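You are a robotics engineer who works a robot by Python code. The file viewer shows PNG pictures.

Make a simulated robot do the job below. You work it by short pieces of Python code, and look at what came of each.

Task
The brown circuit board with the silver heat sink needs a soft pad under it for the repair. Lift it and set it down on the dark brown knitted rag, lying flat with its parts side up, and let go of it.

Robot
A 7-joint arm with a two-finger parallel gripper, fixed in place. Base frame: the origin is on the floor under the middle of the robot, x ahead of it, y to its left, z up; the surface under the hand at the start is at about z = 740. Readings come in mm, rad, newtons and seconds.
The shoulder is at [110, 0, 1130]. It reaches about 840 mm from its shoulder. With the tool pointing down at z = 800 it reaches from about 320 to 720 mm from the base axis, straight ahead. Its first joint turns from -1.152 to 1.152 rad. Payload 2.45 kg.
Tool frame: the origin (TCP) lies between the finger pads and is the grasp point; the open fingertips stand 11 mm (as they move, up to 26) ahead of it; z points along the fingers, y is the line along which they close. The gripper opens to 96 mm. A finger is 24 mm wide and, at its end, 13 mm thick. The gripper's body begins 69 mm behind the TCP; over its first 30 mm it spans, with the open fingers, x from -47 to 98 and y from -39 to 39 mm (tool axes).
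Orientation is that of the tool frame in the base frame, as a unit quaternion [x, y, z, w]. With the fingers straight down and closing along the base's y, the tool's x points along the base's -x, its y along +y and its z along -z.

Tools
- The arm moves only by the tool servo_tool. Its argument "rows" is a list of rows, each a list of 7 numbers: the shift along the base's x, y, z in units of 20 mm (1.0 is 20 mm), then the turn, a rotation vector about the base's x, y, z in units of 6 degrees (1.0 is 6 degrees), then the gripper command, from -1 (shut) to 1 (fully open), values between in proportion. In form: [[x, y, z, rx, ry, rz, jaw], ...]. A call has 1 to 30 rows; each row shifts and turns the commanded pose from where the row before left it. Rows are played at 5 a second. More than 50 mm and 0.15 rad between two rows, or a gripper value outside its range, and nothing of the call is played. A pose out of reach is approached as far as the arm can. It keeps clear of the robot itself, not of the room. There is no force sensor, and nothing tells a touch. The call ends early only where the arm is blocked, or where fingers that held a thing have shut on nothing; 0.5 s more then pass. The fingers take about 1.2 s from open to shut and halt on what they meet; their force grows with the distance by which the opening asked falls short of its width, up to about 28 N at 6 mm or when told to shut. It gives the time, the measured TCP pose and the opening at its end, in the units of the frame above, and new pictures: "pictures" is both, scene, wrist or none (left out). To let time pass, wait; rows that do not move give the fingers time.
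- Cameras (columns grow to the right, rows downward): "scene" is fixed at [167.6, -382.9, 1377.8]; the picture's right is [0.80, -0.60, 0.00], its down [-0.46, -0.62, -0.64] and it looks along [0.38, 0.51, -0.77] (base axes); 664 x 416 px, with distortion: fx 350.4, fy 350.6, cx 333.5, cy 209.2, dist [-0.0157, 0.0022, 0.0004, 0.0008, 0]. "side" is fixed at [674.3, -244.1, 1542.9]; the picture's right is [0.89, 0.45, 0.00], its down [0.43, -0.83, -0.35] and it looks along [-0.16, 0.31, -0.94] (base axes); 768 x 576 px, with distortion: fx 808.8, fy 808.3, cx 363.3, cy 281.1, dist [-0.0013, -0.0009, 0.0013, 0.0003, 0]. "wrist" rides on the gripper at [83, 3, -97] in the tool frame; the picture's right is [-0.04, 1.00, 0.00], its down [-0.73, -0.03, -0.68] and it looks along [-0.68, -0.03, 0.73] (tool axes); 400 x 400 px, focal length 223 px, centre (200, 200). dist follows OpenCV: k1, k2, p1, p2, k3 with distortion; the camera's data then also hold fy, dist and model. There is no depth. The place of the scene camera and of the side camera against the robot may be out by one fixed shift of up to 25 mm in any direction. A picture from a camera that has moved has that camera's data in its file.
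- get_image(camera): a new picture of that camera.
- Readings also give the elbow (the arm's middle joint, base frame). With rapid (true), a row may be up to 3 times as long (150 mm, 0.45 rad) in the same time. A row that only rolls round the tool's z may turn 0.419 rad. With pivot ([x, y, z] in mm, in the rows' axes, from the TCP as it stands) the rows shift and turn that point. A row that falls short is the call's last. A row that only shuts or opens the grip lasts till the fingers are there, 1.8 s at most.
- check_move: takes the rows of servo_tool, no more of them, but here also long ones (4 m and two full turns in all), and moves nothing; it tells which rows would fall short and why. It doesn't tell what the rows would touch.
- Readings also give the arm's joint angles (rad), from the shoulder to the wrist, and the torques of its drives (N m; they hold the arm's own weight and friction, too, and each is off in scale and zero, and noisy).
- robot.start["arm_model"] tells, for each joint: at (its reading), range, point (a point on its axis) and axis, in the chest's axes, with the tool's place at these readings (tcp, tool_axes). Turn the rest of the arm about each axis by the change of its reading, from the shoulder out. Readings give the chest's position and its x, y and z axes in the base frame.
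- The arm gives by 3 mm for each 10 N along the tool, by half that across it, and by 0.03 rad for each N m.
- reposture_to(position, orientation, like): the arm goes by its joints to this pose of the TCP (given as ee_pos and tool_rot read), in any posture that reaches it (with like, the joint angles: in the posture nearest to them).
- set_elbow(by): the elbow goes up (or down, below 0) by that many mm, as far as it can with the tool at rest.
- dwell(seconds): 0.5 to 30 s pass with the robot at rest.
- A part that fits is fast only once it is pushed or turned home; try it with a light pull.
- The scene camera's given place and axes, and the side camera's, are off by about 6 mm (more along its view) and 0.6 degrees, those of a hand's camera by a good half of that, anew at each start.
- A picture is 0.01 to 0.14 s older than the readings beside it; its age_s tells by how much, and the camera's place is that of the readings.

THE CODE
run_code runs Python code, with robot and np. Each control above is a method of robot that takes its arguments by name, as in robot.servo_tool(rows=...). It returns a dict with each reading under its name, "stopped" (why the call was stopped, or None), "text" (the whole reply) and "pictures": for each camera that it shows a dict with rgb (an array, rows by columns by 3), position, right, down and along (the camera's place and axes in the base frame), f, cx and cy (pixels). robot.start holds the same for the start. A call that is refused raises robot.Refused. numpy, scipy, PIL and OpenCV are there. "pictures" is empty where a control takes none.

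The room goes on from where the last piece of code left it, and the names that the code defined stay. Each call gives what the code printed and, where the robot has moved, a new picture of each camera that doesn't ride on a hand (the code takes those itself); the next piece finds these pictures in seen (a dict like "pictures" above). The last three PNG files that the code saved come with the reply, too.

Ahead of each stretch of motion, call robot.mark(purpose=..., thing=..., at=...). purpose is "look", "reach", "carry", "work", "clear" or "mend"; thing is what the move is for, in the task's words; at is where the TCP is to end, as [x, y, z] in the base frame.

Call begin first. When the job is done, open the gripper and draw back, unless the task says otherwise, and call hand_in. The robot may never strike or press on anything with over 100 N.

Request:
begin()

```text
The code runs in /workdir/runs/start0.
clock: 0.0
ee_pos: [390.1, -87.0, 995.0]
tool_rot: [0.0, 1.0, 0.0, 0.0]
width: 96.2
joint angles: [0.3, 0.222, -0.002, 2.302, 0.0, 0.618, -0.302]
joint torques: [-0.18, -6.65, -0.28, -2.29, -0.02, 0.04, 0.03]
elbow: [204.2, -29.9, 1438.7]
chest position: [109.3, -0.9, 1129.6]
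chest axes: [[1.0, 0.0, 0.0], [0.0, 1.0, 0.0], [0.0, 0.0, 1.0]]
at 0 s; pictures: scene, side
```

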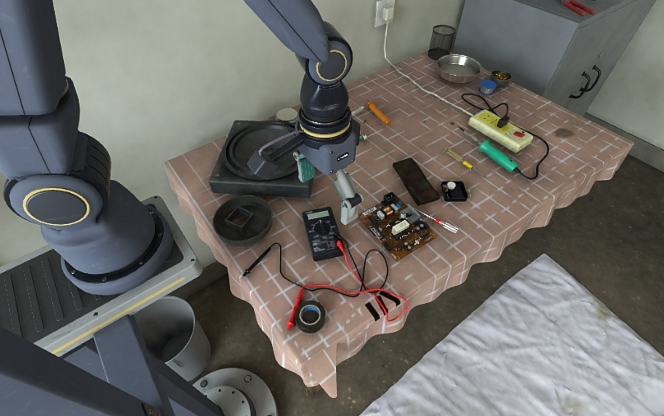

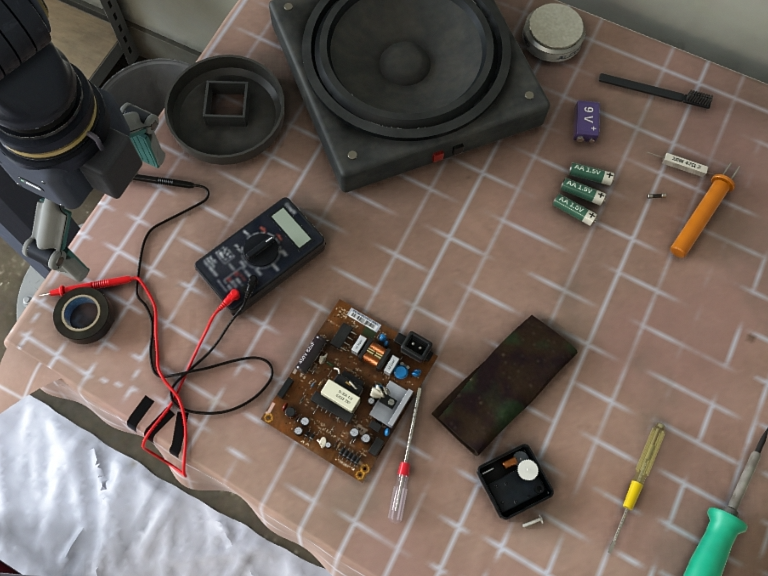

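```python
import cv2, numpy as np
from PIL import Image
print(robot.start.keys())
print(robot.start['text'])
print(robot.start['arm_model'])
P={}
for c in ['scene','side','wrist']:
    r=robot.get_image(camera=c)
    P[c]=r['pictures'][c]
    print({k:v for k,v in P[c].items() if k!='rgb'})
def crop(p,box,s,name):
    im=Image.fromarray(p['rgb']).crop(box)
    im=im.resize((im.width*s,im.height*s),Image.LANCZOS); im.save(name)
crop(P['side'],(240,280,600,540),3,'a.png')
crop(P['scene'],(340,140,480,280),7,'b.png')
crop(P['wrist'],(0,0,400,400),2,'c.png')
```

```text
dict_keys(['stopped', 'text', 'clock', 'ee_pos', 'tool_rot', 'width', 'joint angles', 'joint torques', 'elbow', 'chest position', 'chest axes', 'pictures', 'arm_model'])
clock: 0.0
ee_pos: [390.1, -87.0, 995.0]
tool_rot: [0.0, 1.0, 0.0, 0.0]
width: 96.2
joint angles: [0.3, 0.222, -0.002, 2.302, 0.0, 0.618, -0.302]
joint torques: [-0.18, -6.65, -0.28, -2.29, -0.02, 0.04, 0.03]
elbow: [204.2, -29.9, 1438.7]
chest position: [109.3, -0.9, 1129.6]
chest axes: [[1.0, 0.0, 0.0], [0.0, 1.0, 0.0], [0.0, 0.0, 1.0]]
{'at': [0.29985, 0.22166, -0.00209, 2.30157, 0.00052, 0.61732, -0.30264], 'range': [[-1.11701, 1.11701], [-1.46608, 2.05949], [-2.56563, 2.56563], [0.03491, 2.56563], [-2.86234, 2.86234], [-2.00713, 2.00713], [-3.00197, 3.00197]], 'point': [[0.0, 0.0, -116.0], [0.0, 0.0, 0.0], [20.3, -6.3, 94.4], [93.6, -29.0, 308.4], [167.9, -52.2, 246.9], [279.9, -87.1, 82.0], [280.0, -87.2, 17.0]], 'axis': [[0.0, 0.0, -1.0], [0.2953, 0.9554, 0.0], [0.21, -0.0649, 0.9755], [0.2973, 0.9548, -0.0005], [0.5534, -0.1727, -0.8148], [0.2977, 0.9547, -0.0002], [0.001, -0.0005, -1.0]], 'slides': [False, False, False, False, False, False, False], 'tcp': [280.1, -87.2, -134.6], 'tool_axes': [[-1.0, -0.0003, -0.001], [-0.0003, 1.0,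 -0.0005], [0.001, -0.0005, -1.0]]}
{'position': array([ 167.6, -382.9, 1377.8]), 'right': array([ 0.801 , -0.5987,  0.    ]), 'down': array([-0.4614, -0.6173, -0.6372]), 'along': array([ 0.3815,  0.5104, -0.7707]), 'f': 350.4, 'cx': 333.5, 'cy': 209.2, 'fy': 350.6, 'dist': array([-0.0157,  0.0022,  0.0004,  0.0008,  0.    ]), 'model': 'radial', 'age_s': 0.031}
{'position': array([ 674.3, -244.1, 1542.9]), 'right': array([0.8907, 0.4547, 0.    ]), 'down': array([ 0.4262, -0.835 , -0.348 ]), 'along': array([-0.1582,  0.31  , -0.9375]), 'f': 808.8, 'cx': 363.3, 'cy': 281.1, 'fy': 808.3, 'dist': array([-0.0013, -0.0009,  0.0013,  0.0003,  0.    ]), 'model': 'radial', 'age_s': 0.022}
{'position': array([ 307. ,  -84.1, 1091.9]), 'right': array([0.0397, 0.9992, 0.0017]), 'down': array([ 0.7326, -0.0303,  0.68  ]), 'along': array([ 0.6795, -0.0257, -0.7333]), 'f': 223.1, 'cx': 200.0, 'cy': 200.0, 'age_s': 0.056}
at 0 s; pictures: a.png, b.png, c.png
```

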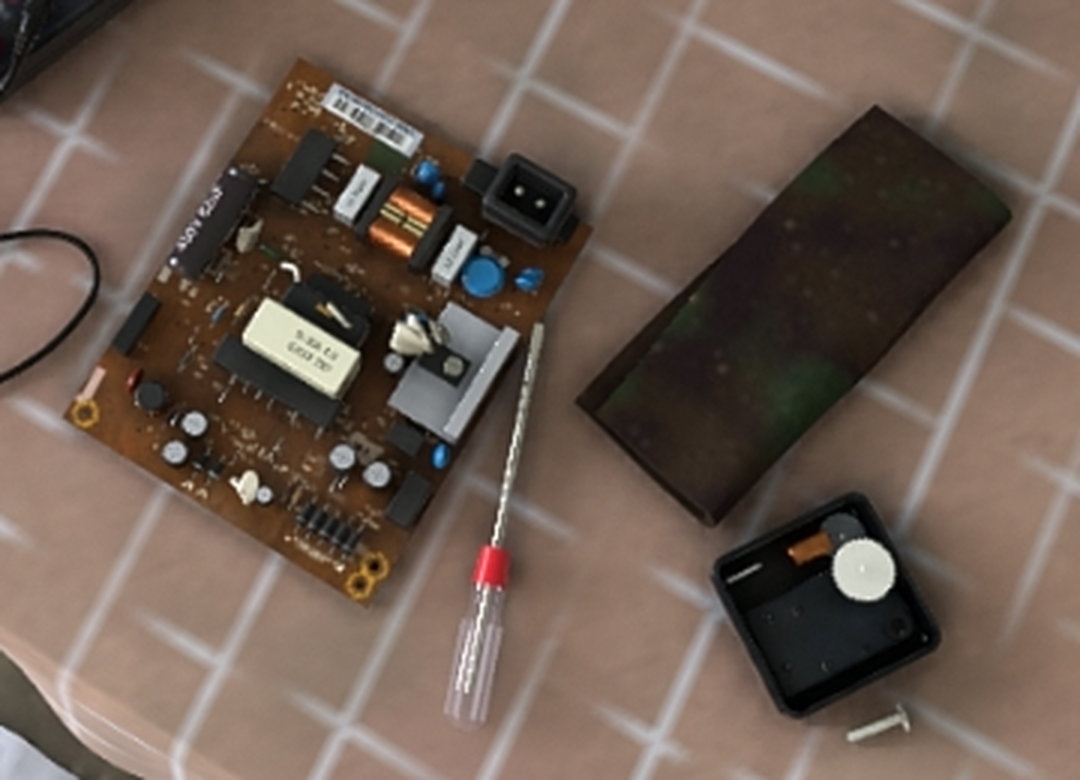

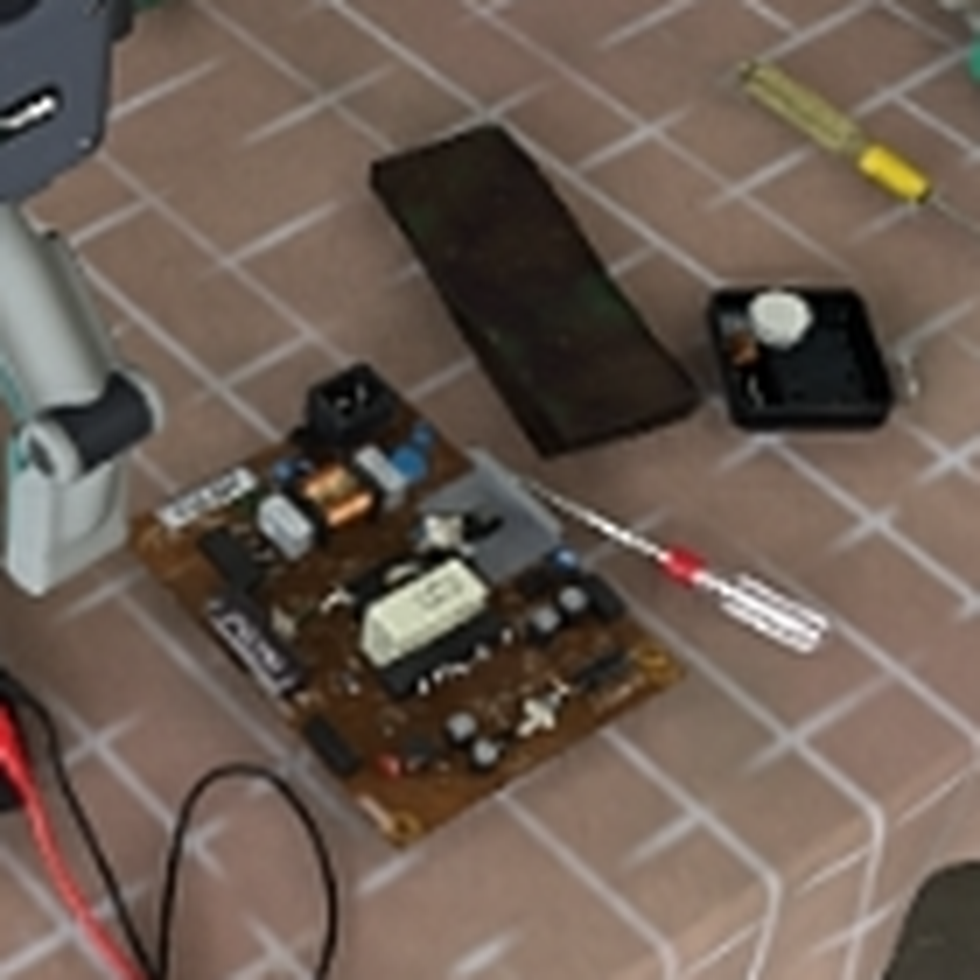

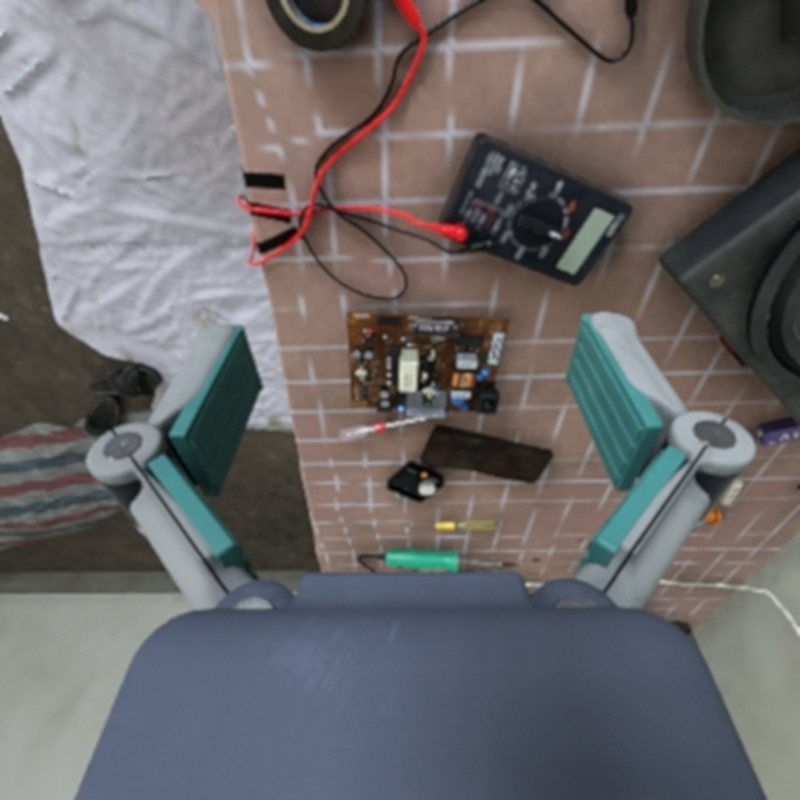

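```python
def ray(p,u,v):
    fy=p.get('fy',p['f'])
    K=np.array([[p['f'],0,p['cx']],[0,fy,p['cy']],[0,0,1.]])
    d=np.array(p.get('dist',np.zeros(5)),float)
    x,y=cv2.undistortPoints(np.array([[[u,v]]],float),K,d)[0,0]
    r=np.array(p['right'])*x+np.array(p['down'])*y+np.array(p['along'])
    return np.array(p['position'],float),r/np.linalg.norm(r)
def onz(p,u,v,z):
    o,r=ray(p,u,v); return o+r*(z-o[2])/r[2]
def tri(rs):
    A=np.zeros((3,3));b=np.zeros(3)
    for o,r in rs:
        M=np.eye(3)-np.outer(r,r);A+=M;b+=M@o
    X=np.linalg.solve(A,b)
    return X,[round(float(np.linalg.norm((np.eye(3)-np.outer(r,r))@(X-o))),1) for o,r in rs]
def proj(p,X):
    d=np.array(X,float)-p['position']
    x,y,z=d@p['right'],d@p['down'],d@p['along']
    K=np.array([[p['f'],0,p['cx']],[0,p.get('fy',p['f']),p['cy']],[0,0,1.]])
    return cv2.projectPoints(np.array([[x,y,z]]),np.zeros(3),np.zeros(3),K,np.array(p.get('dist',np.zeros(5)),float))[0][0,0]
np.set_printoptions(precision=1,suppress=True)
A=lambda x,y:(240+(x+.5)/3-.5,280+(y+.5)/3-.5)
B=lambda x,y:(340+(x+.5)/7-.5,140+(y+.5)/7-.5)
C=lambda x,y:((x+.5)/2-.5,(y+.5)/2-.5)
pts={'b_nearleft':(A(301,58),B(128,530),C(510,318)),
'b_nearright':(A(65,414),B(398,848),C(348,313)),
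'b_farright':(A(368,605),B(688,672),C(351,408)),
'b_farleft':(A(593,229),None,C(501,412)),
'rag_nr':(A(577,403),B(545,455),C(436,426)),
'rag_fr':(A(712,526),B(700,402),C(421,463)),
'rag_fl':(A(1012,213),B(500,126),C(534,481)),
'rag_nl':(A(876,105),B(372,165),C(552,451)),
'red':(A(491,566),B(682,566),C(379,427)),
'white':(A(863,569),B(780,316),C(427,488)),
'trafo':(A(302,345),B(425,600),C(408,368)),
'yellow':((633,494),B(895,174),C(445,525)),
'copper':(A(405,222),B(335,492),C(462,379)),
}
for k,(a,b,c) in pts.items():
    rs=[ray(P['side'],*a)]+([ray(P['scene'],*b)] if b else [])
    print(k,'side@740',onz(P['side'],*a,740),'scene@740',onz(P['scene'],*b,740) if b else None,'wrist@740',onz(P['wrist'],*c,740))
    if b: print('    s+s',tri(rs),' all',tri(rs+[ray(P['wrist'],*c)]))
crop(P['side'],(255,290,445,490),6,'a.png')
crop(P['wrist'],(160,140,290,260),8,'c.png')
```

```text
b_nearleft side@740 [526.1  -7.6 740. ] scene@740 [517.7  -9.2 740. ] wrist@740 [534.    8.2 740. ]
    s+s (array([523.8,  -3.7, 729.2]), [0.8, 0.8])  all (array([526.4,  -1.3, 737.1]), [5.4, 7.4, 11.9])
b_nearright side@740 [ 514.3 -154.1  740. ] scene@740 [ 505.2 -152.6  740. ] wrist@740 [ 522.6 -139.8  740. ]
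    s+s (array([ 511.4, -150.8,  729.2]), [2.1, 2.1])  all (array([ 515.6, -147.6,  734.5]), [6.3, 6.9, 11.6])
b_farright side@740 [ 632.1 -163.5  740. ] scene@740 [ 623.8 -160.5  740. ] wrist@740 [ 642.  -150.9  740. ]
    s+s (array([ 630.8, -160. ,  731. ]), [2.7, 2.7])  all (array([ 633.1, -157.3,  738.3]), [6.0, 6.7, 10.4])
b_farleft side@740 [643.5 -17.  740. ] scene@740 None wrist@740 [654.9  13.6 740. ]
rag_nr side@740 [664.2 -73.5 740. ] scene@740 [652.5 -69.  740. ] wrist@740 [674.2 -57.7 740. ]
    s+s (array([662.7, -67. , 727.6]), [4.0, 4.0])  all (array([663.5, -65.6, 738.5]), [7.4, 7.9, 11.3])
rag_fr side@740 [720.7 -89.9 740. ] scene@740 [713.2 -84.2 740. ] wrist@740 [739.4 -75.3 740. ]
    s+s (array([719.9, -84.8, 733. ]), [3.9, 3.9])  all (array([719.8, -83.3, 744.8]), [7.4, 8.2, 11.6])
rag_fl side@740 [768.7  53.3 740. ] scene@740 [758.3  59.  740. ] wrist@740 [782.   70.4 740. ]
    s+s (array([768.5,  61.6, 729.4]), [4.4, 4.4])  all (array([766.2,  60.1, 742.3]), [7.6, 7.4, 9.9])
rag_nl side@740 [712.1  68.  740. ] scene@740 [703.8  72.4 740. ] wrist@740 [723.4  82.3 740. ]
    s+s (array([711.4,  74.7, 731.4]), [3.4, 3.4])  all (array([710.1,  73.1, 742.6]), [6.1, 6.5, 8.5])
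red side@740 [ 662.1 -134.3  740. ] scene@740 [ 654.1 -130.   740. ] wrist@740 [ 673.2 -122.5  740. ]
    s+s (array([ 660.9, -130.1,  732. ]), [3.3, 3.3])  all (array([ 662.2, -128.2,  740.4]), [6.1, 6.7, 9.7])
white side@740 [770.  -80.2 740. ] scene@740 [767.2 -73.2 740. ] wrist@740 [791.3 -67.8 740. ]
    s+s (array([769.1, -76.3, 738.8]), [3.7, 3.7])  all (array([768.4, -75. , 748.2]), [6.7, 6.4, 9.5])
trafo side@740 [573.7 -97.7 740. ] scene@740 [576.6 -89.5 740. ] wrist@740 [588.8 -87.1 740. ]
    s+s (array([573.3, -95.7, 746.3]), [3.3, 3.3])  all (array([575.3, -93. , 749.1]), [6.3, 3.8, 7.7])
yellow side@740 [869.9 -55.4 740. ] scene@740 [859.2 -49.5 740. ] wrist@740 [882.  -41.7 740. ]
    s+s (array([871.1, -48.6, 729.7]), [4.5, 4.5])  all (array([868.5, -48.3, 740.5]), [7.1, 6.7, 8.9])
copper side@740 [585.3 -44.  740. ] scene@740 [584.  -38.3 740. ] wrist@740 [605.5 -32.  740. ]
    s+s (array([584.2, -41.4, 740.3]), [2.8, 2.8])  all (array([586. , -40.7, 750.5]), [5.7, 7.5, 10.3])
at 0 s; pictures: a.png, c.png
```

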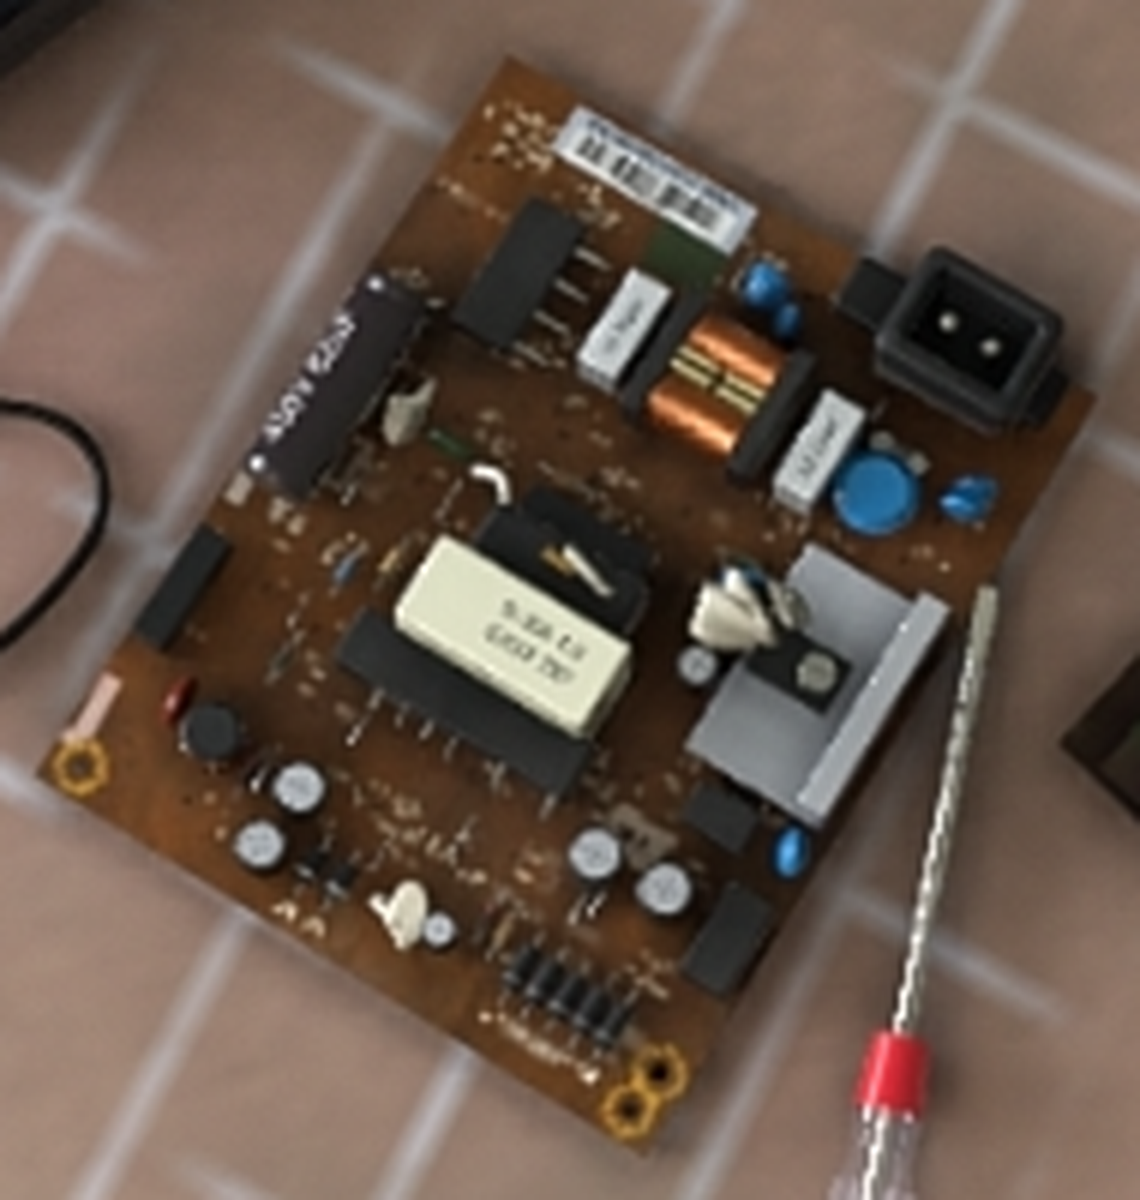

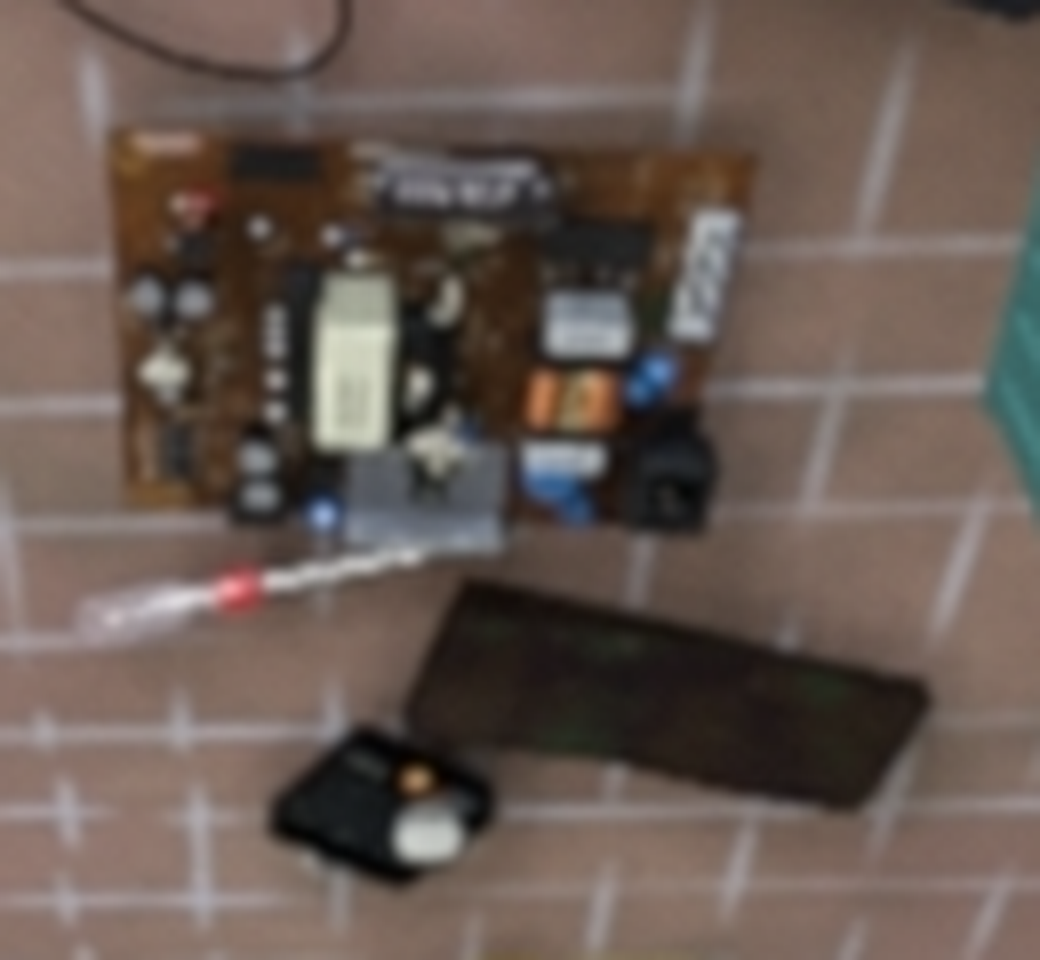

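```python
from scipy.spatial.transform import Rotation as R
R0=R.from_quat([0,1,0,0])
def ori(yaw,lean): return R.from_euler('z',yaw,degrees=True)*R.from_euler('y',-lean,degrees=True)*R0
print(ori(-4.6,10).as_matrix().round(3).tolist())
cur={'p':np.array(robot.start['ee_pos'],float),'R':R0,'w':96.}
jaw=lambda w: float(np.clip(w/48-1,-1,1))
def row(dp,dR,w): return [float(v) for v in np.array(dp)/20]+[float(v) for v in np.degrees(dR.as_rotvec())/6]+[jaw(w)]
def long_rows(wps):
    p,Rr=cur['p'],cur['R'];rows=[]
    for q,Q,w in wps:
        rows.append(row(np.array(q)-p,Q*Rr.inv(),w));p=np.array(q,float);Rr=Q
    return rows
for lean in (6,10):
    G=ori(-4.6,lean);H=ori(-18.7,lean)
    print(lean,robot.check_move(rows=long_rows([((571,-85,842),G,45),((580,-86,778),G,45),((580,-86,830),G,45),((732,8,830),H,45),((732,8,783),H,45)]))['text'])
for z in (755,760,765): print(onz(P['wrist'],203.7,187.6,z))
crop(P['scene'],(355,185,445,265),12,'b.png')
crop(P['side'],(0,80,200,300),5,'a.png')
```

```text
[[-0.982, 0.08, 0.173], [0.079, 0.997, -0.014], [-0.174, 0.0, -0.985]]
6 every row is in reach
10 every row is in reach
[586.4 -87.4 755. ]
[582.2 -87.3 760. ]
[578.1 -87.3 765. ]
at 0 s; pictures: scene, side, b.png, a.png
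```

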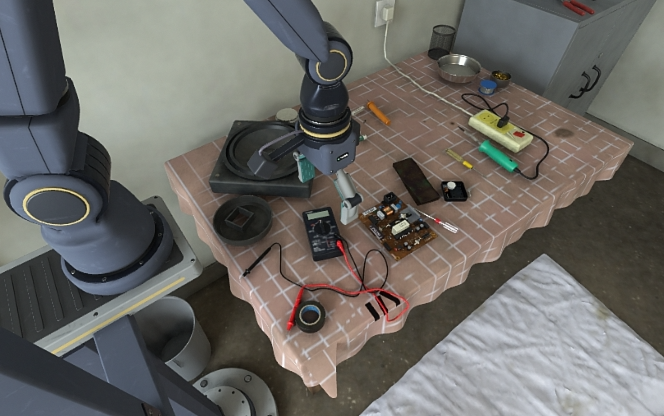

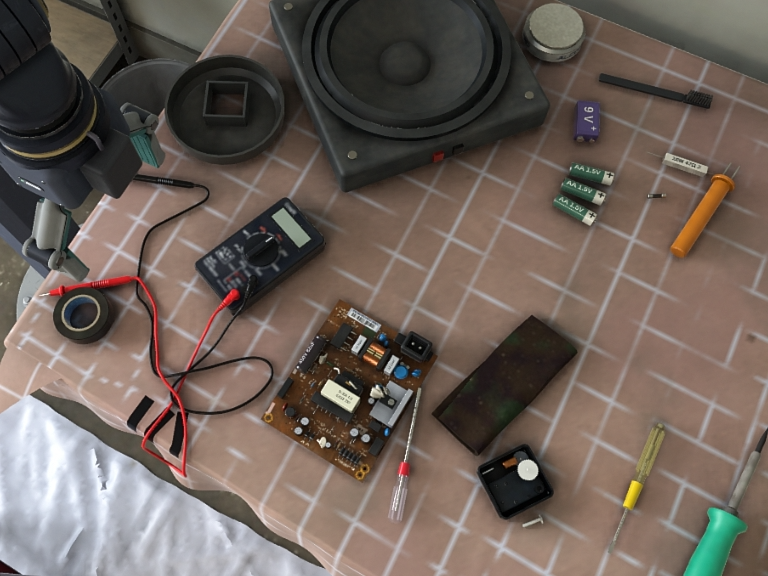

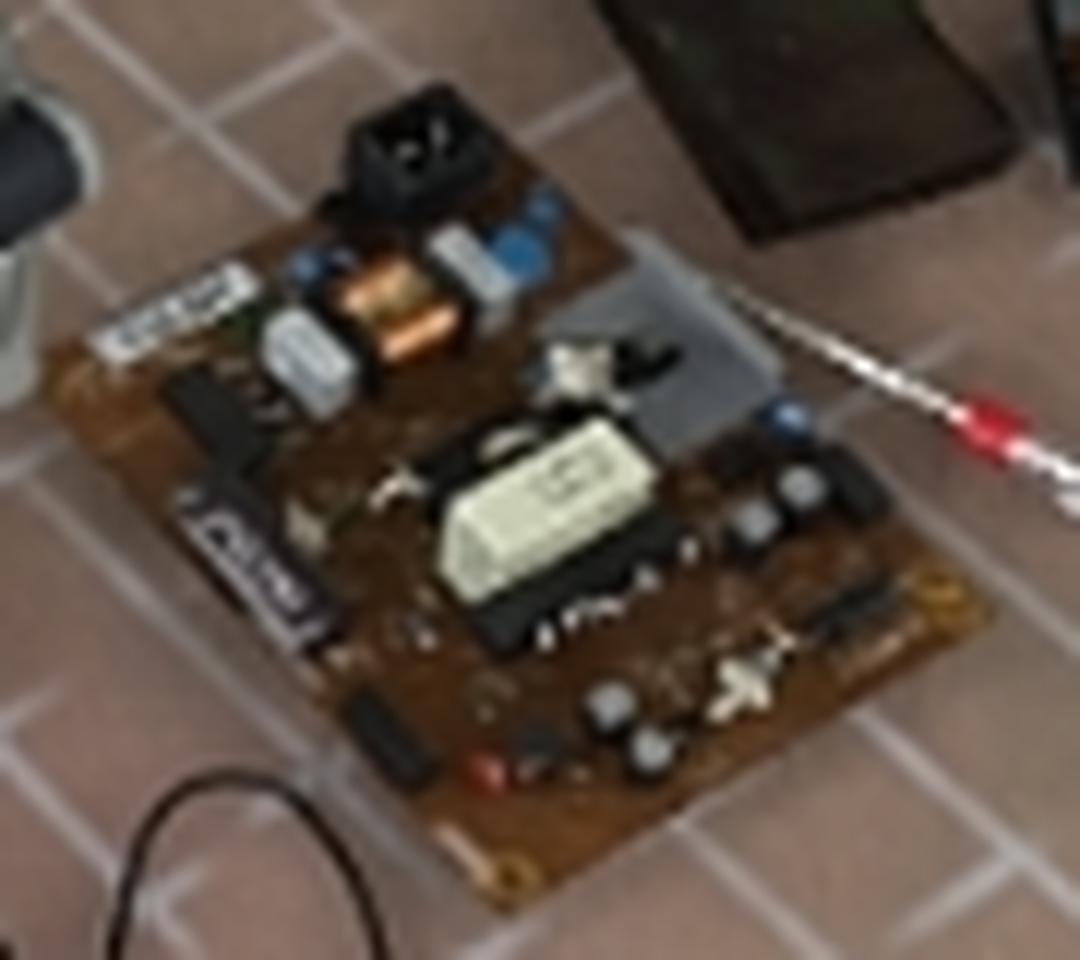

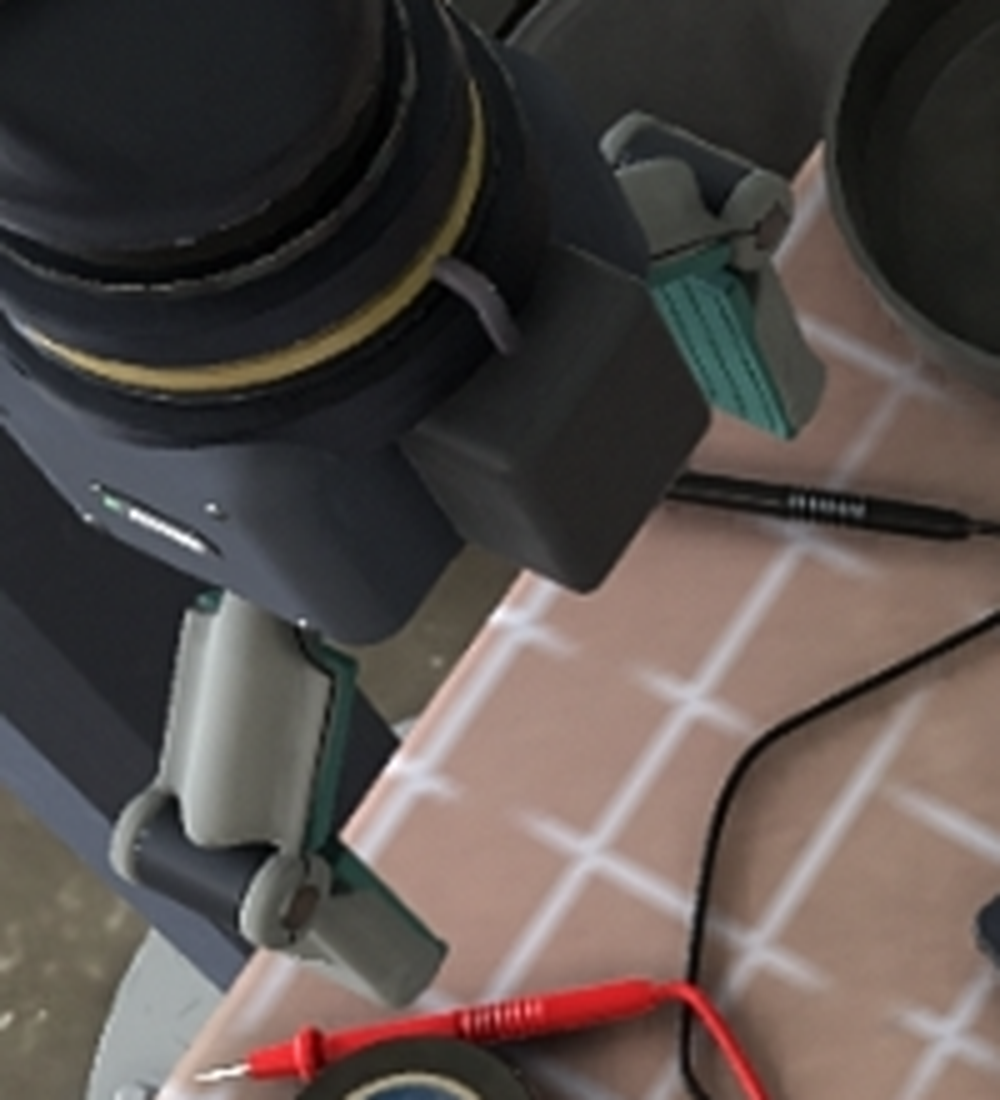

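```python
from scipy.spatial.transform import Slerp
def play(poses,pictures='wrist'):
    rows=long_rows(poses)
    r=robot.servo_tool(rows=rows,pictures=pictures)
    cur['p']=np.array(poses[-1][0],float);cur['R']=poses[-1][1];cur['w']=poses[-1][2]
    print(r['text']);return r
def bez(cps,t):
    c=[np.array(x,float) for x in cps]
    while len(c)>1: c=[a*(1-t)+b*t for a,b in zip(c,c[1:])]
    return c[0]
def path(cps,Q,w,n):
    s=Slerp([0,1],R.concatenate([cur['R'],Q]));out=[]
    for i in range(1,n+1):
        t=i/n;t=0.5*t+0.5*(3*t*t-2*t**3)
        out.append((bez([cur['p']]+list(cps),t),s(min(t,1)),cur['w']+(w-cur['w'])*t))
    return out
G=ori(-4.6,7)
hov=np.array([574.,-86,832])
robot.mark(purpose='reach',thing='brown circuit board',at=hov.tolist())
r1=play(path([(545,-86,935),hov],G,36,11))
W1=r1['pictures']['wrist']
crop(W1,(0,0,400,400),3,'c.png')
```

```text
clock: 2.6
ee_pos: [574.8, -87.2, 833.1]
tool_rot: [0.041, 0.997, -0.002, 0.058]
width: 35.7
joint angles: [0.19, 0.953, 0.0, 1.679, 0.035, 0.394, -0.141]
joint torques: [-0.16, -12.88, -0.05, -1.88, 0.02, -0.16, 0.02]
elbow: [386.6, -52.7, 1293.0]
joints allow a turn about the tool's z of: [4.014, -3.84]
chest position: [109.3, -0.9, 1129.6]
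chest axes: [[1.0, 0.0, 0.0], [0.0, 1.0, 0.0], [0.0, 0.0, 1.0]]
at 3 s; pictures: scene, side, c.png
```

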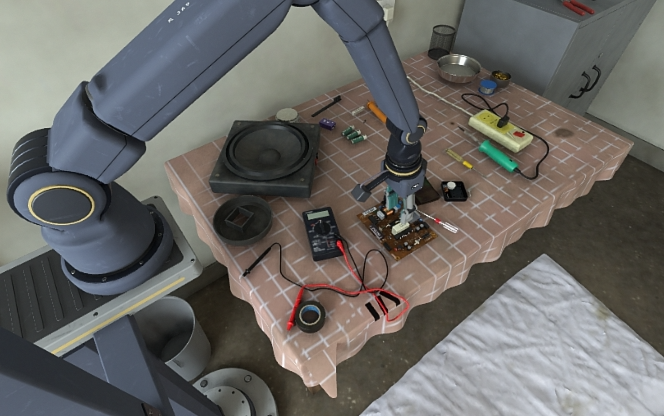

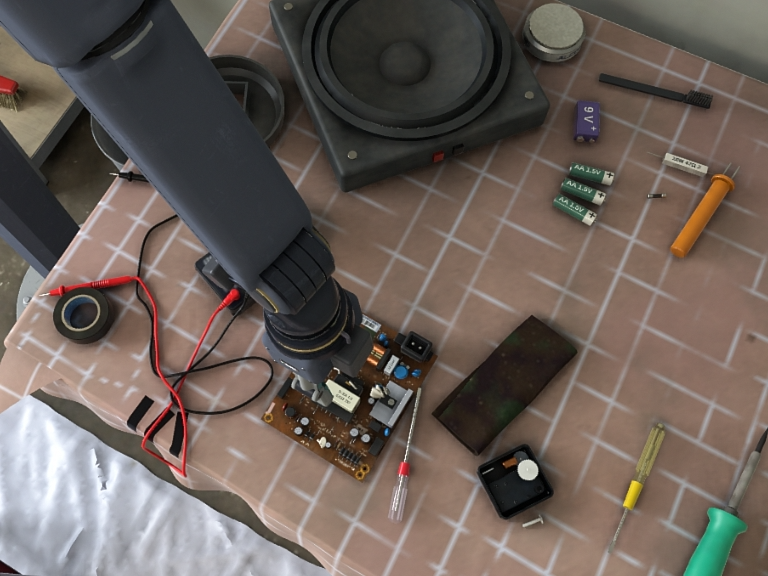

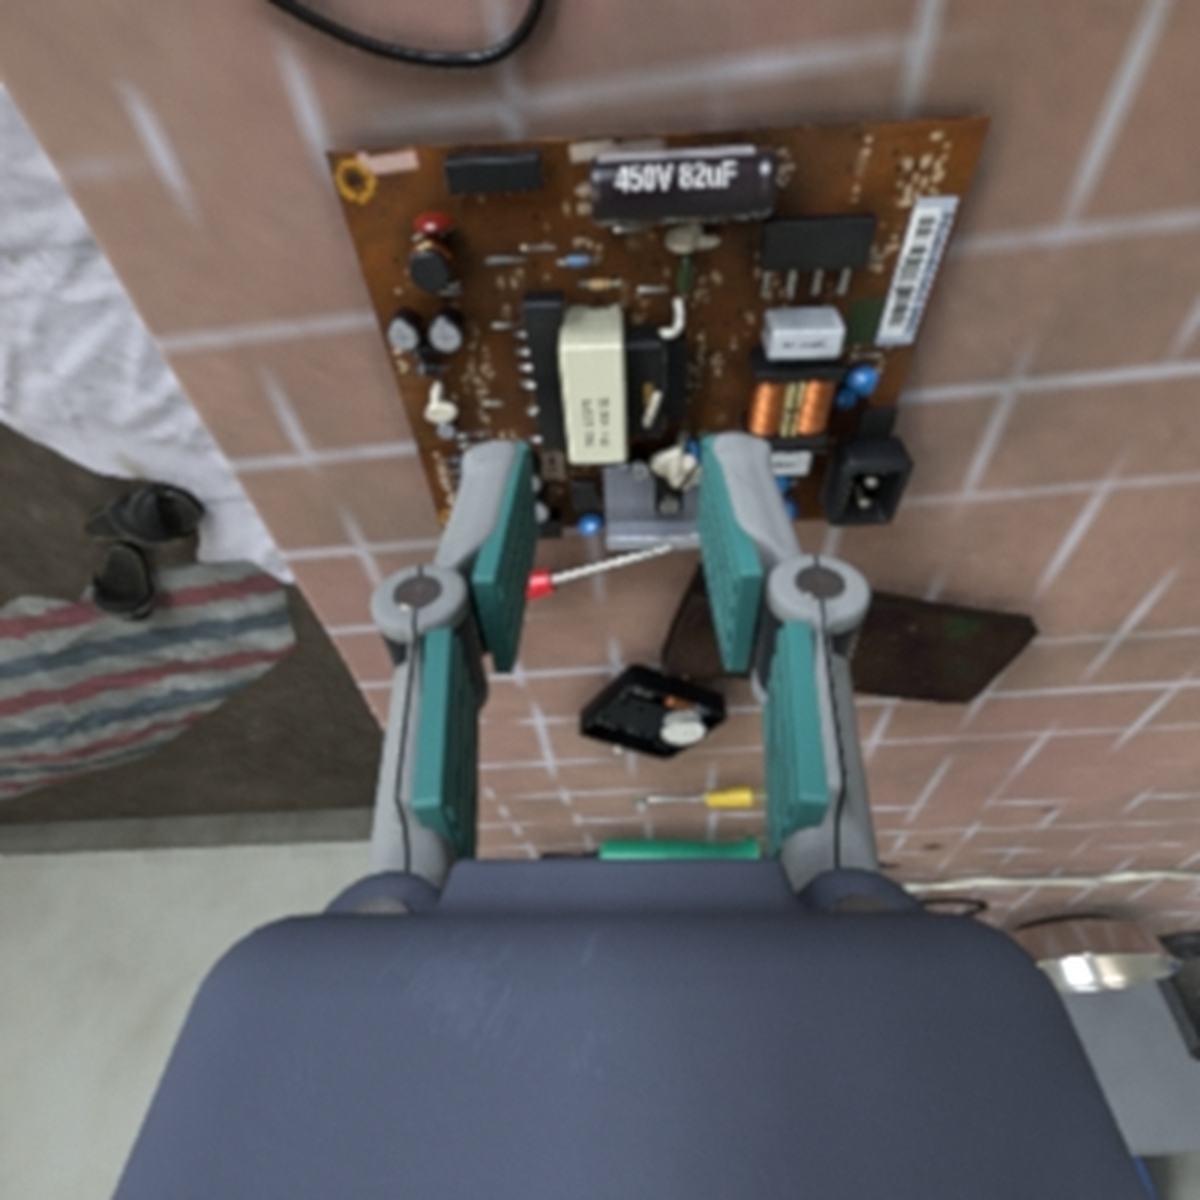

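```python
def avg(c,n=6):
    ims=[robot.get_image(camera=c)['pictures'][c] for _ in range(n)]
    p=dict(ims[-1]);p['rgb']=np.mean([i['rgb'] for i in ims],0).round().astype(np.uint8);return p
W1=avg('wrist');print({k:v for k,v in W1.items() if k!='rgb'})
def cropg(p,box,s,name,g=0.55):
    a=(255*(p['rgb']/255.)**g).astype(np.uint8)
    im=Image.fromarray(a).crop(box);im.resize((im.width*s,im.height*s),Image.BICUBIC).save(name)
cropg(W1,(160,85,250,175),12,'c.png')
cropg(P['side'],(305,360,385,435),14,'a.png')
cropg(P['scene'],(382,208,422,246),26,'b.png')
```

```text
{'position': array([482.6, -77.1, 919.4]), 'right': array([0.1, 1. , 0. ]), 'down': array([ 0.6, -0.1,  0.8]), 'along': array([ 0.8, -0.1, -0.7]), 'f': 223.1, 'cx': 200.0, 'cy': 200.0, 'age_s': 0.047}
at 3 s; pictures: c.png, a.png, b.png
```

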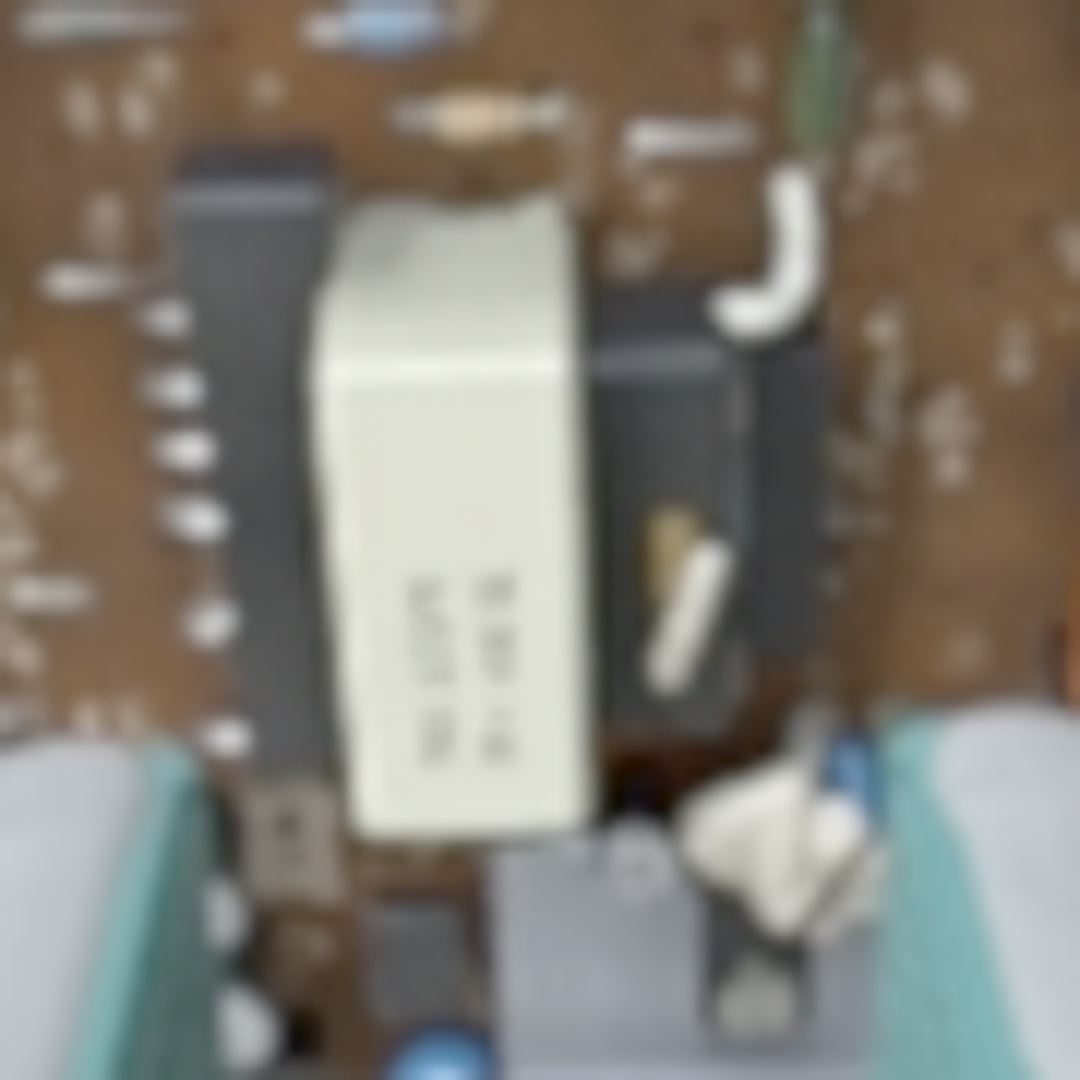

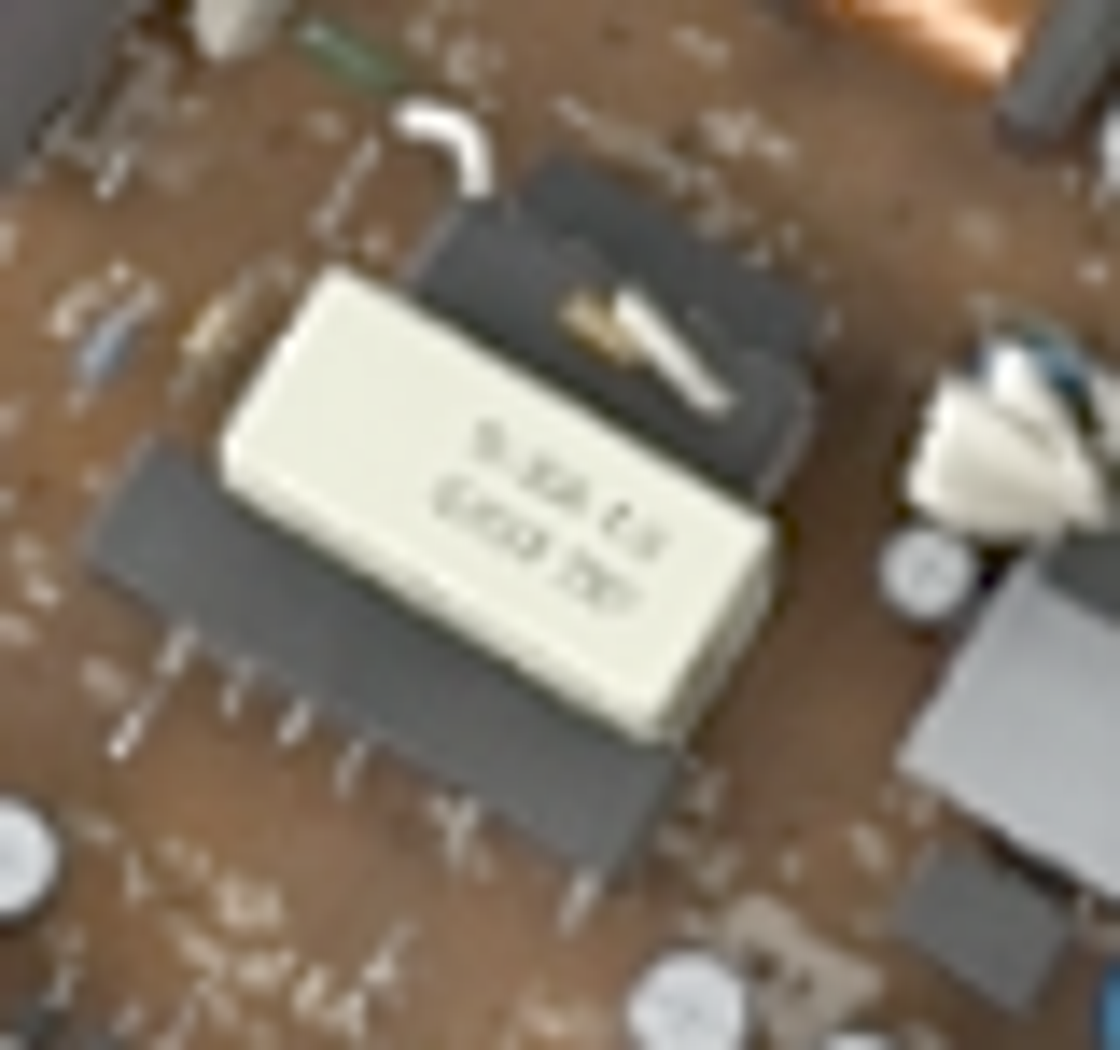

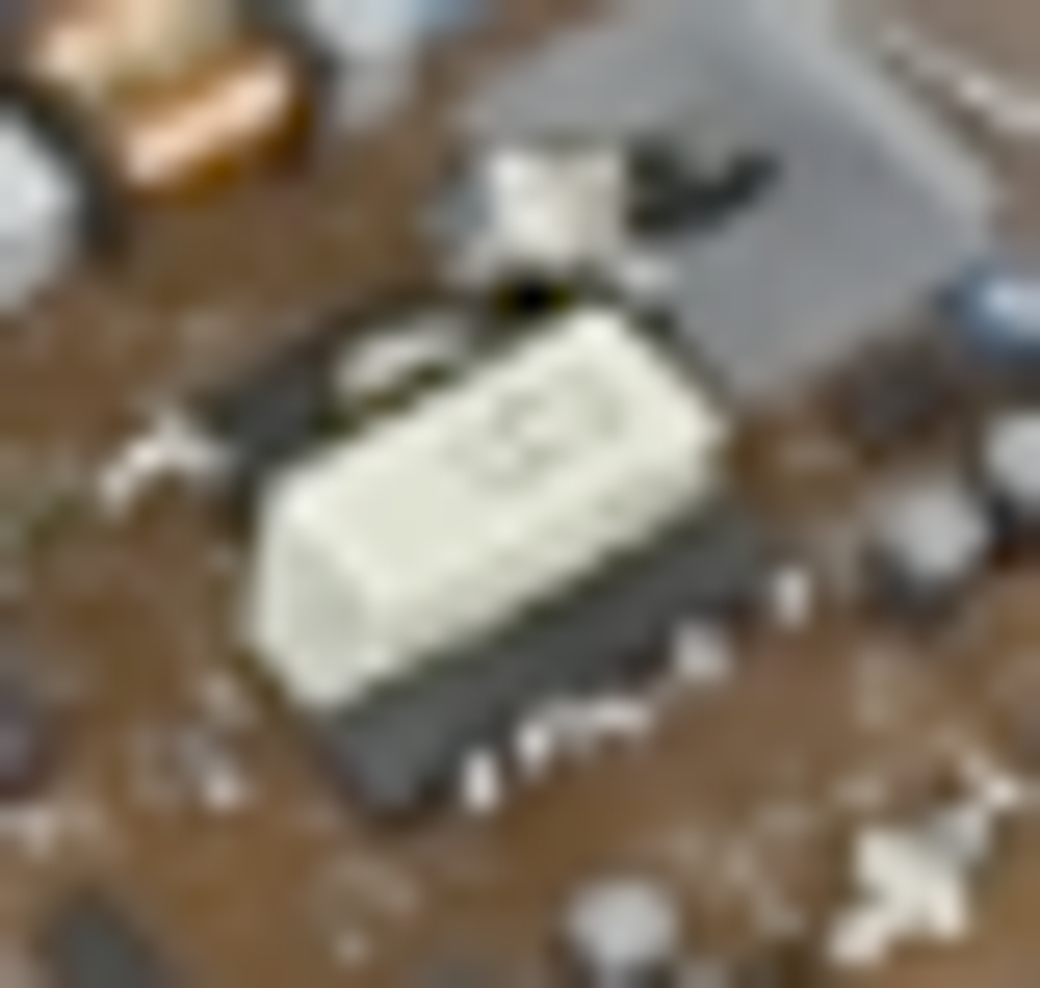

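```python
from scipy.optimize import least_squares
def mk(cam,x0,y0,s): return lambda x,y:(cam,x0+(x+.5)/s-.5,y0+(y+.5)/s-.5)
A1=mk('side',0,0,1);A3=mk('side',240,280,3);A6=mk('side',255,290,6);A14=mk('side',305,360,14);A5=mk('side',0,80,5)
B1=mk('scene',0,0,1);B7=mk('scene',340,140,7);B12=mk('scene',355,185,12);B26=mk('scene',382,208,26)
C2=mk('w0',0,0,2);C8=mk('w0',160,140,8);D3=mk('w1',0,0,3);D12=mk('w1',160,85,12)
cams={'side':P['side'],'scene':P['scene'],'w0':P['wrist'],'w1':W1}
tool={'w0':(np.array(robot.start['ee_pos']),R.from_quat(robot.start['tool_rot'])),'w1':(np.array(r1['ee_pos']),R.from_quat(r1['tool_rot']))}
obs={'b_nl':[A6(510,55),B12(35,362),C8(757,153),D3(990,117)],
'b_nr':[A6(38,772),B12(507,915),C8(110,130),D3(328,153)],
'ring':[A6(80,767),B12(510,877),D3(356,181)],
'b_fr':[A6(648,1152),B12(1000,610),C8(125,505)],
't_nl':[A14(335,262),B26(272,492),C8(395,322),D12(582,368)],
't_nr':[A14(215,455),B26(385,605),C8(313,322),D12(312,372)],
't_fr':[A14(655,728),B26(725,420),C8(315,447),D12(355,838)],
't_fl':[A14(778,525),B26(600,303),C8(388,449),D12(595,832)],
'cap1':[A6(258,845),B12(652,752),C8(147,298),D3(404,335)],
'cap2':[A6(298,787),B12(610,703),C8(193,300),D3(445,335)],
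'blue1':[A6(790,852),B12(790,417),C8(323,515),D3(591,524)],
'blue2':[A6(765,285),B12(305,268),C8(657,370),D3(863,380)],
'lab1':[A6(580,105),B12(88,340),C8(742,212),D3(958,197)],
'lab2':[A6(757,207),B12(240,262),C8(712,340),D3(911,345)],
'gear':[A3(863,569),B7(780,316),C8(428,832),D3(683,732)],
'red':[A3(491,566),B7(682,566),C8(238,588)],
'yellow':[A1(633,494),B7(895,174),C2(445,525),D3(730,798)],
'rag_nl':[A3(876,105),B7(372,165),C8(925,682),D3(1030,615)],
'rag_fl':[A3(1012,213),B7(500,126),C8(855,810),D3(968,702)],
'wire1':[A14(622,295),D12(715,548),B26(345,365)],'wire2':[A14(722,405),D12(665,685)],
'bobL_n':[A14(470,195),D12(745,350)],'bobL_f':[A14(815,390),D12(735,722)],
'bobR_n':[A14(82,550),D12(172,195),B26(390,795)],
'screw':[A1(352,155),C2(717,281)],
'lcd':[A1(290.5,228),C2(586,241),B1(318,214.5)],
}
names=list(obs)
X0=np.array([tri([ray(cams[c],u,v) for c,u,v in obs[n]])[0] for n in names])
def adj(x,c,p=None,tl=None):
    p=dict(p or cams[c])
    if c=='side': d,w=x[0:3]+x[18:21],R.from_rotvec(x[3:6])
    elif c=='scene': d,w=x[6:9]+x[18:21],R.from_rotvec(x[9:12])
    else:
        T=(tl or tool[c])[1];d,w=T.apply(x[12:15]),R.from_rotvec(T.apply(x[15:18]))
    p['position']=p['position']+d
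    for k in('right','down','along'):p[k]=w.apply(p[k])
    return p
tips=[(A5(787,438),-1,1),(A5(445,950),-1,-1),(C2(587,316),1,1),(C2(567,378),-1,1),(C2(243,326),1,-1),(C2(262,386),-1,-1)]
def res(x):
    cs={c:adj(x,c) for c in cams};X=x[22:].reshape(-1,3);o=[]
    for n,Xi in zip(names,X):
        for c,u,v in obs[n]: o+=list((proj(cs[c],Xi)-(u,v))/0.5)
    for (c,u,v),sx,sy in tips:
        o+=list((proj(cs[c],tool['w0'][0]+tool['w0'][1].apply([sx*x[21],sy*48.1,11]))-(u,v))/1.2)
    o+=list(x[0:3]/5)+list(x[3:6]/.007)+list(x[6:9]/5)+list(x[9:12]/.007)+list(x[12:15]/2.5)+list(x[15:18]/.004)+list(x[18:21]/14)+[(x[21]-11)/2]
    return np.array(o)
x0=np.r_[np.zeros(21),11,X0.ravel()]
s=least_squares(res,x0,loss='soft_l1',x_scale='jac');xs=s.x
print(s.cost,xs[0:3],np.degrees(xs[3:6]),xs[6:9],np.degrees(xs[9:12]),xs[12:15],np.degrees(xs[15:18]),xs[18:22])
XX=dict(zip(names,xs[22:].reshape(-1,3)))
for n in names: print(n,XX[n])
print(res(xs)[-34:-22])
cs={c:adj(xs,c) for c in cams}
for (c,u,v) in (D3(703,437),D3(527,443)):
    o,d=ray(cs[c],u,v);T=tool[c];o=T[1].inv().apply(o-T[0]);d=T[1].inv().apply(d)
    print('tip',o+d*(xs[21]-o[0])/d[0])
```

```text
41.07877936371977 [1.5 1.4 0.5] [-0.2 -0.3 -0.3] [-0.4 -1.   0.8] [-0.1 -0.1 -0.8] [-1.1 -1.3  0.7] [ 1.  -0.5  0.2] [ 9.8  3.6 14.6 11.6]
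b_nl [539.2  -0.  739.2]
b_nr [ 527.1 -149.7  740.5]
ring [ 533.3 -145.5  741. ]
b_fr [ 647.2 -159.3  740.8]
t_nl [572.  -85.5 759.7]
t_nr [ 570.5 -102.4  759.9]
t_fr [ 607.5 -105.6  760.3]
t_fl [608.9 -88.3 760. ]
cap1 [ 567.7 -144.5  749.5]
cap2 [ 568.8 -133.2  750. ]
blue1 [ 646.7 -105.1  745. ]
blue2 [599.3 -18.9 744.6]
lab1 [554.9  -2.7 739.6]
lab2 [591.6  -6.3 741.8]
gear [786.3 -77.4 752.1]
red [ 677.5 -130.   743.3]
yellow [888.8 -50.9 743.6]
rag_nl [730.7  75.2 736.4]
rag_fl [786.4  60.2 744. ]
wire1 [590.4 -77.6 753.5]
wire2 [600.7 -81.9 754.5]
bobL_n [577.1 -75.1 751.3]
bobL_f [606.  -77.2 752.4]
bobR_n [ 563.6 -110.9  748.7]
screw [483.4 140.4 782.3]
lcd [458.7  42.7 759.9]
[-0.9  0.3  0.3 -1.2 -1.3 -0.  -0.3  0.4  0.3 -0.1  0.9  0. ]
tip [11.6 16.8 25.5]
tip [ 11.6 -18.9  25.1]
at 3 s; pictures: none, as the robot has not moved
```

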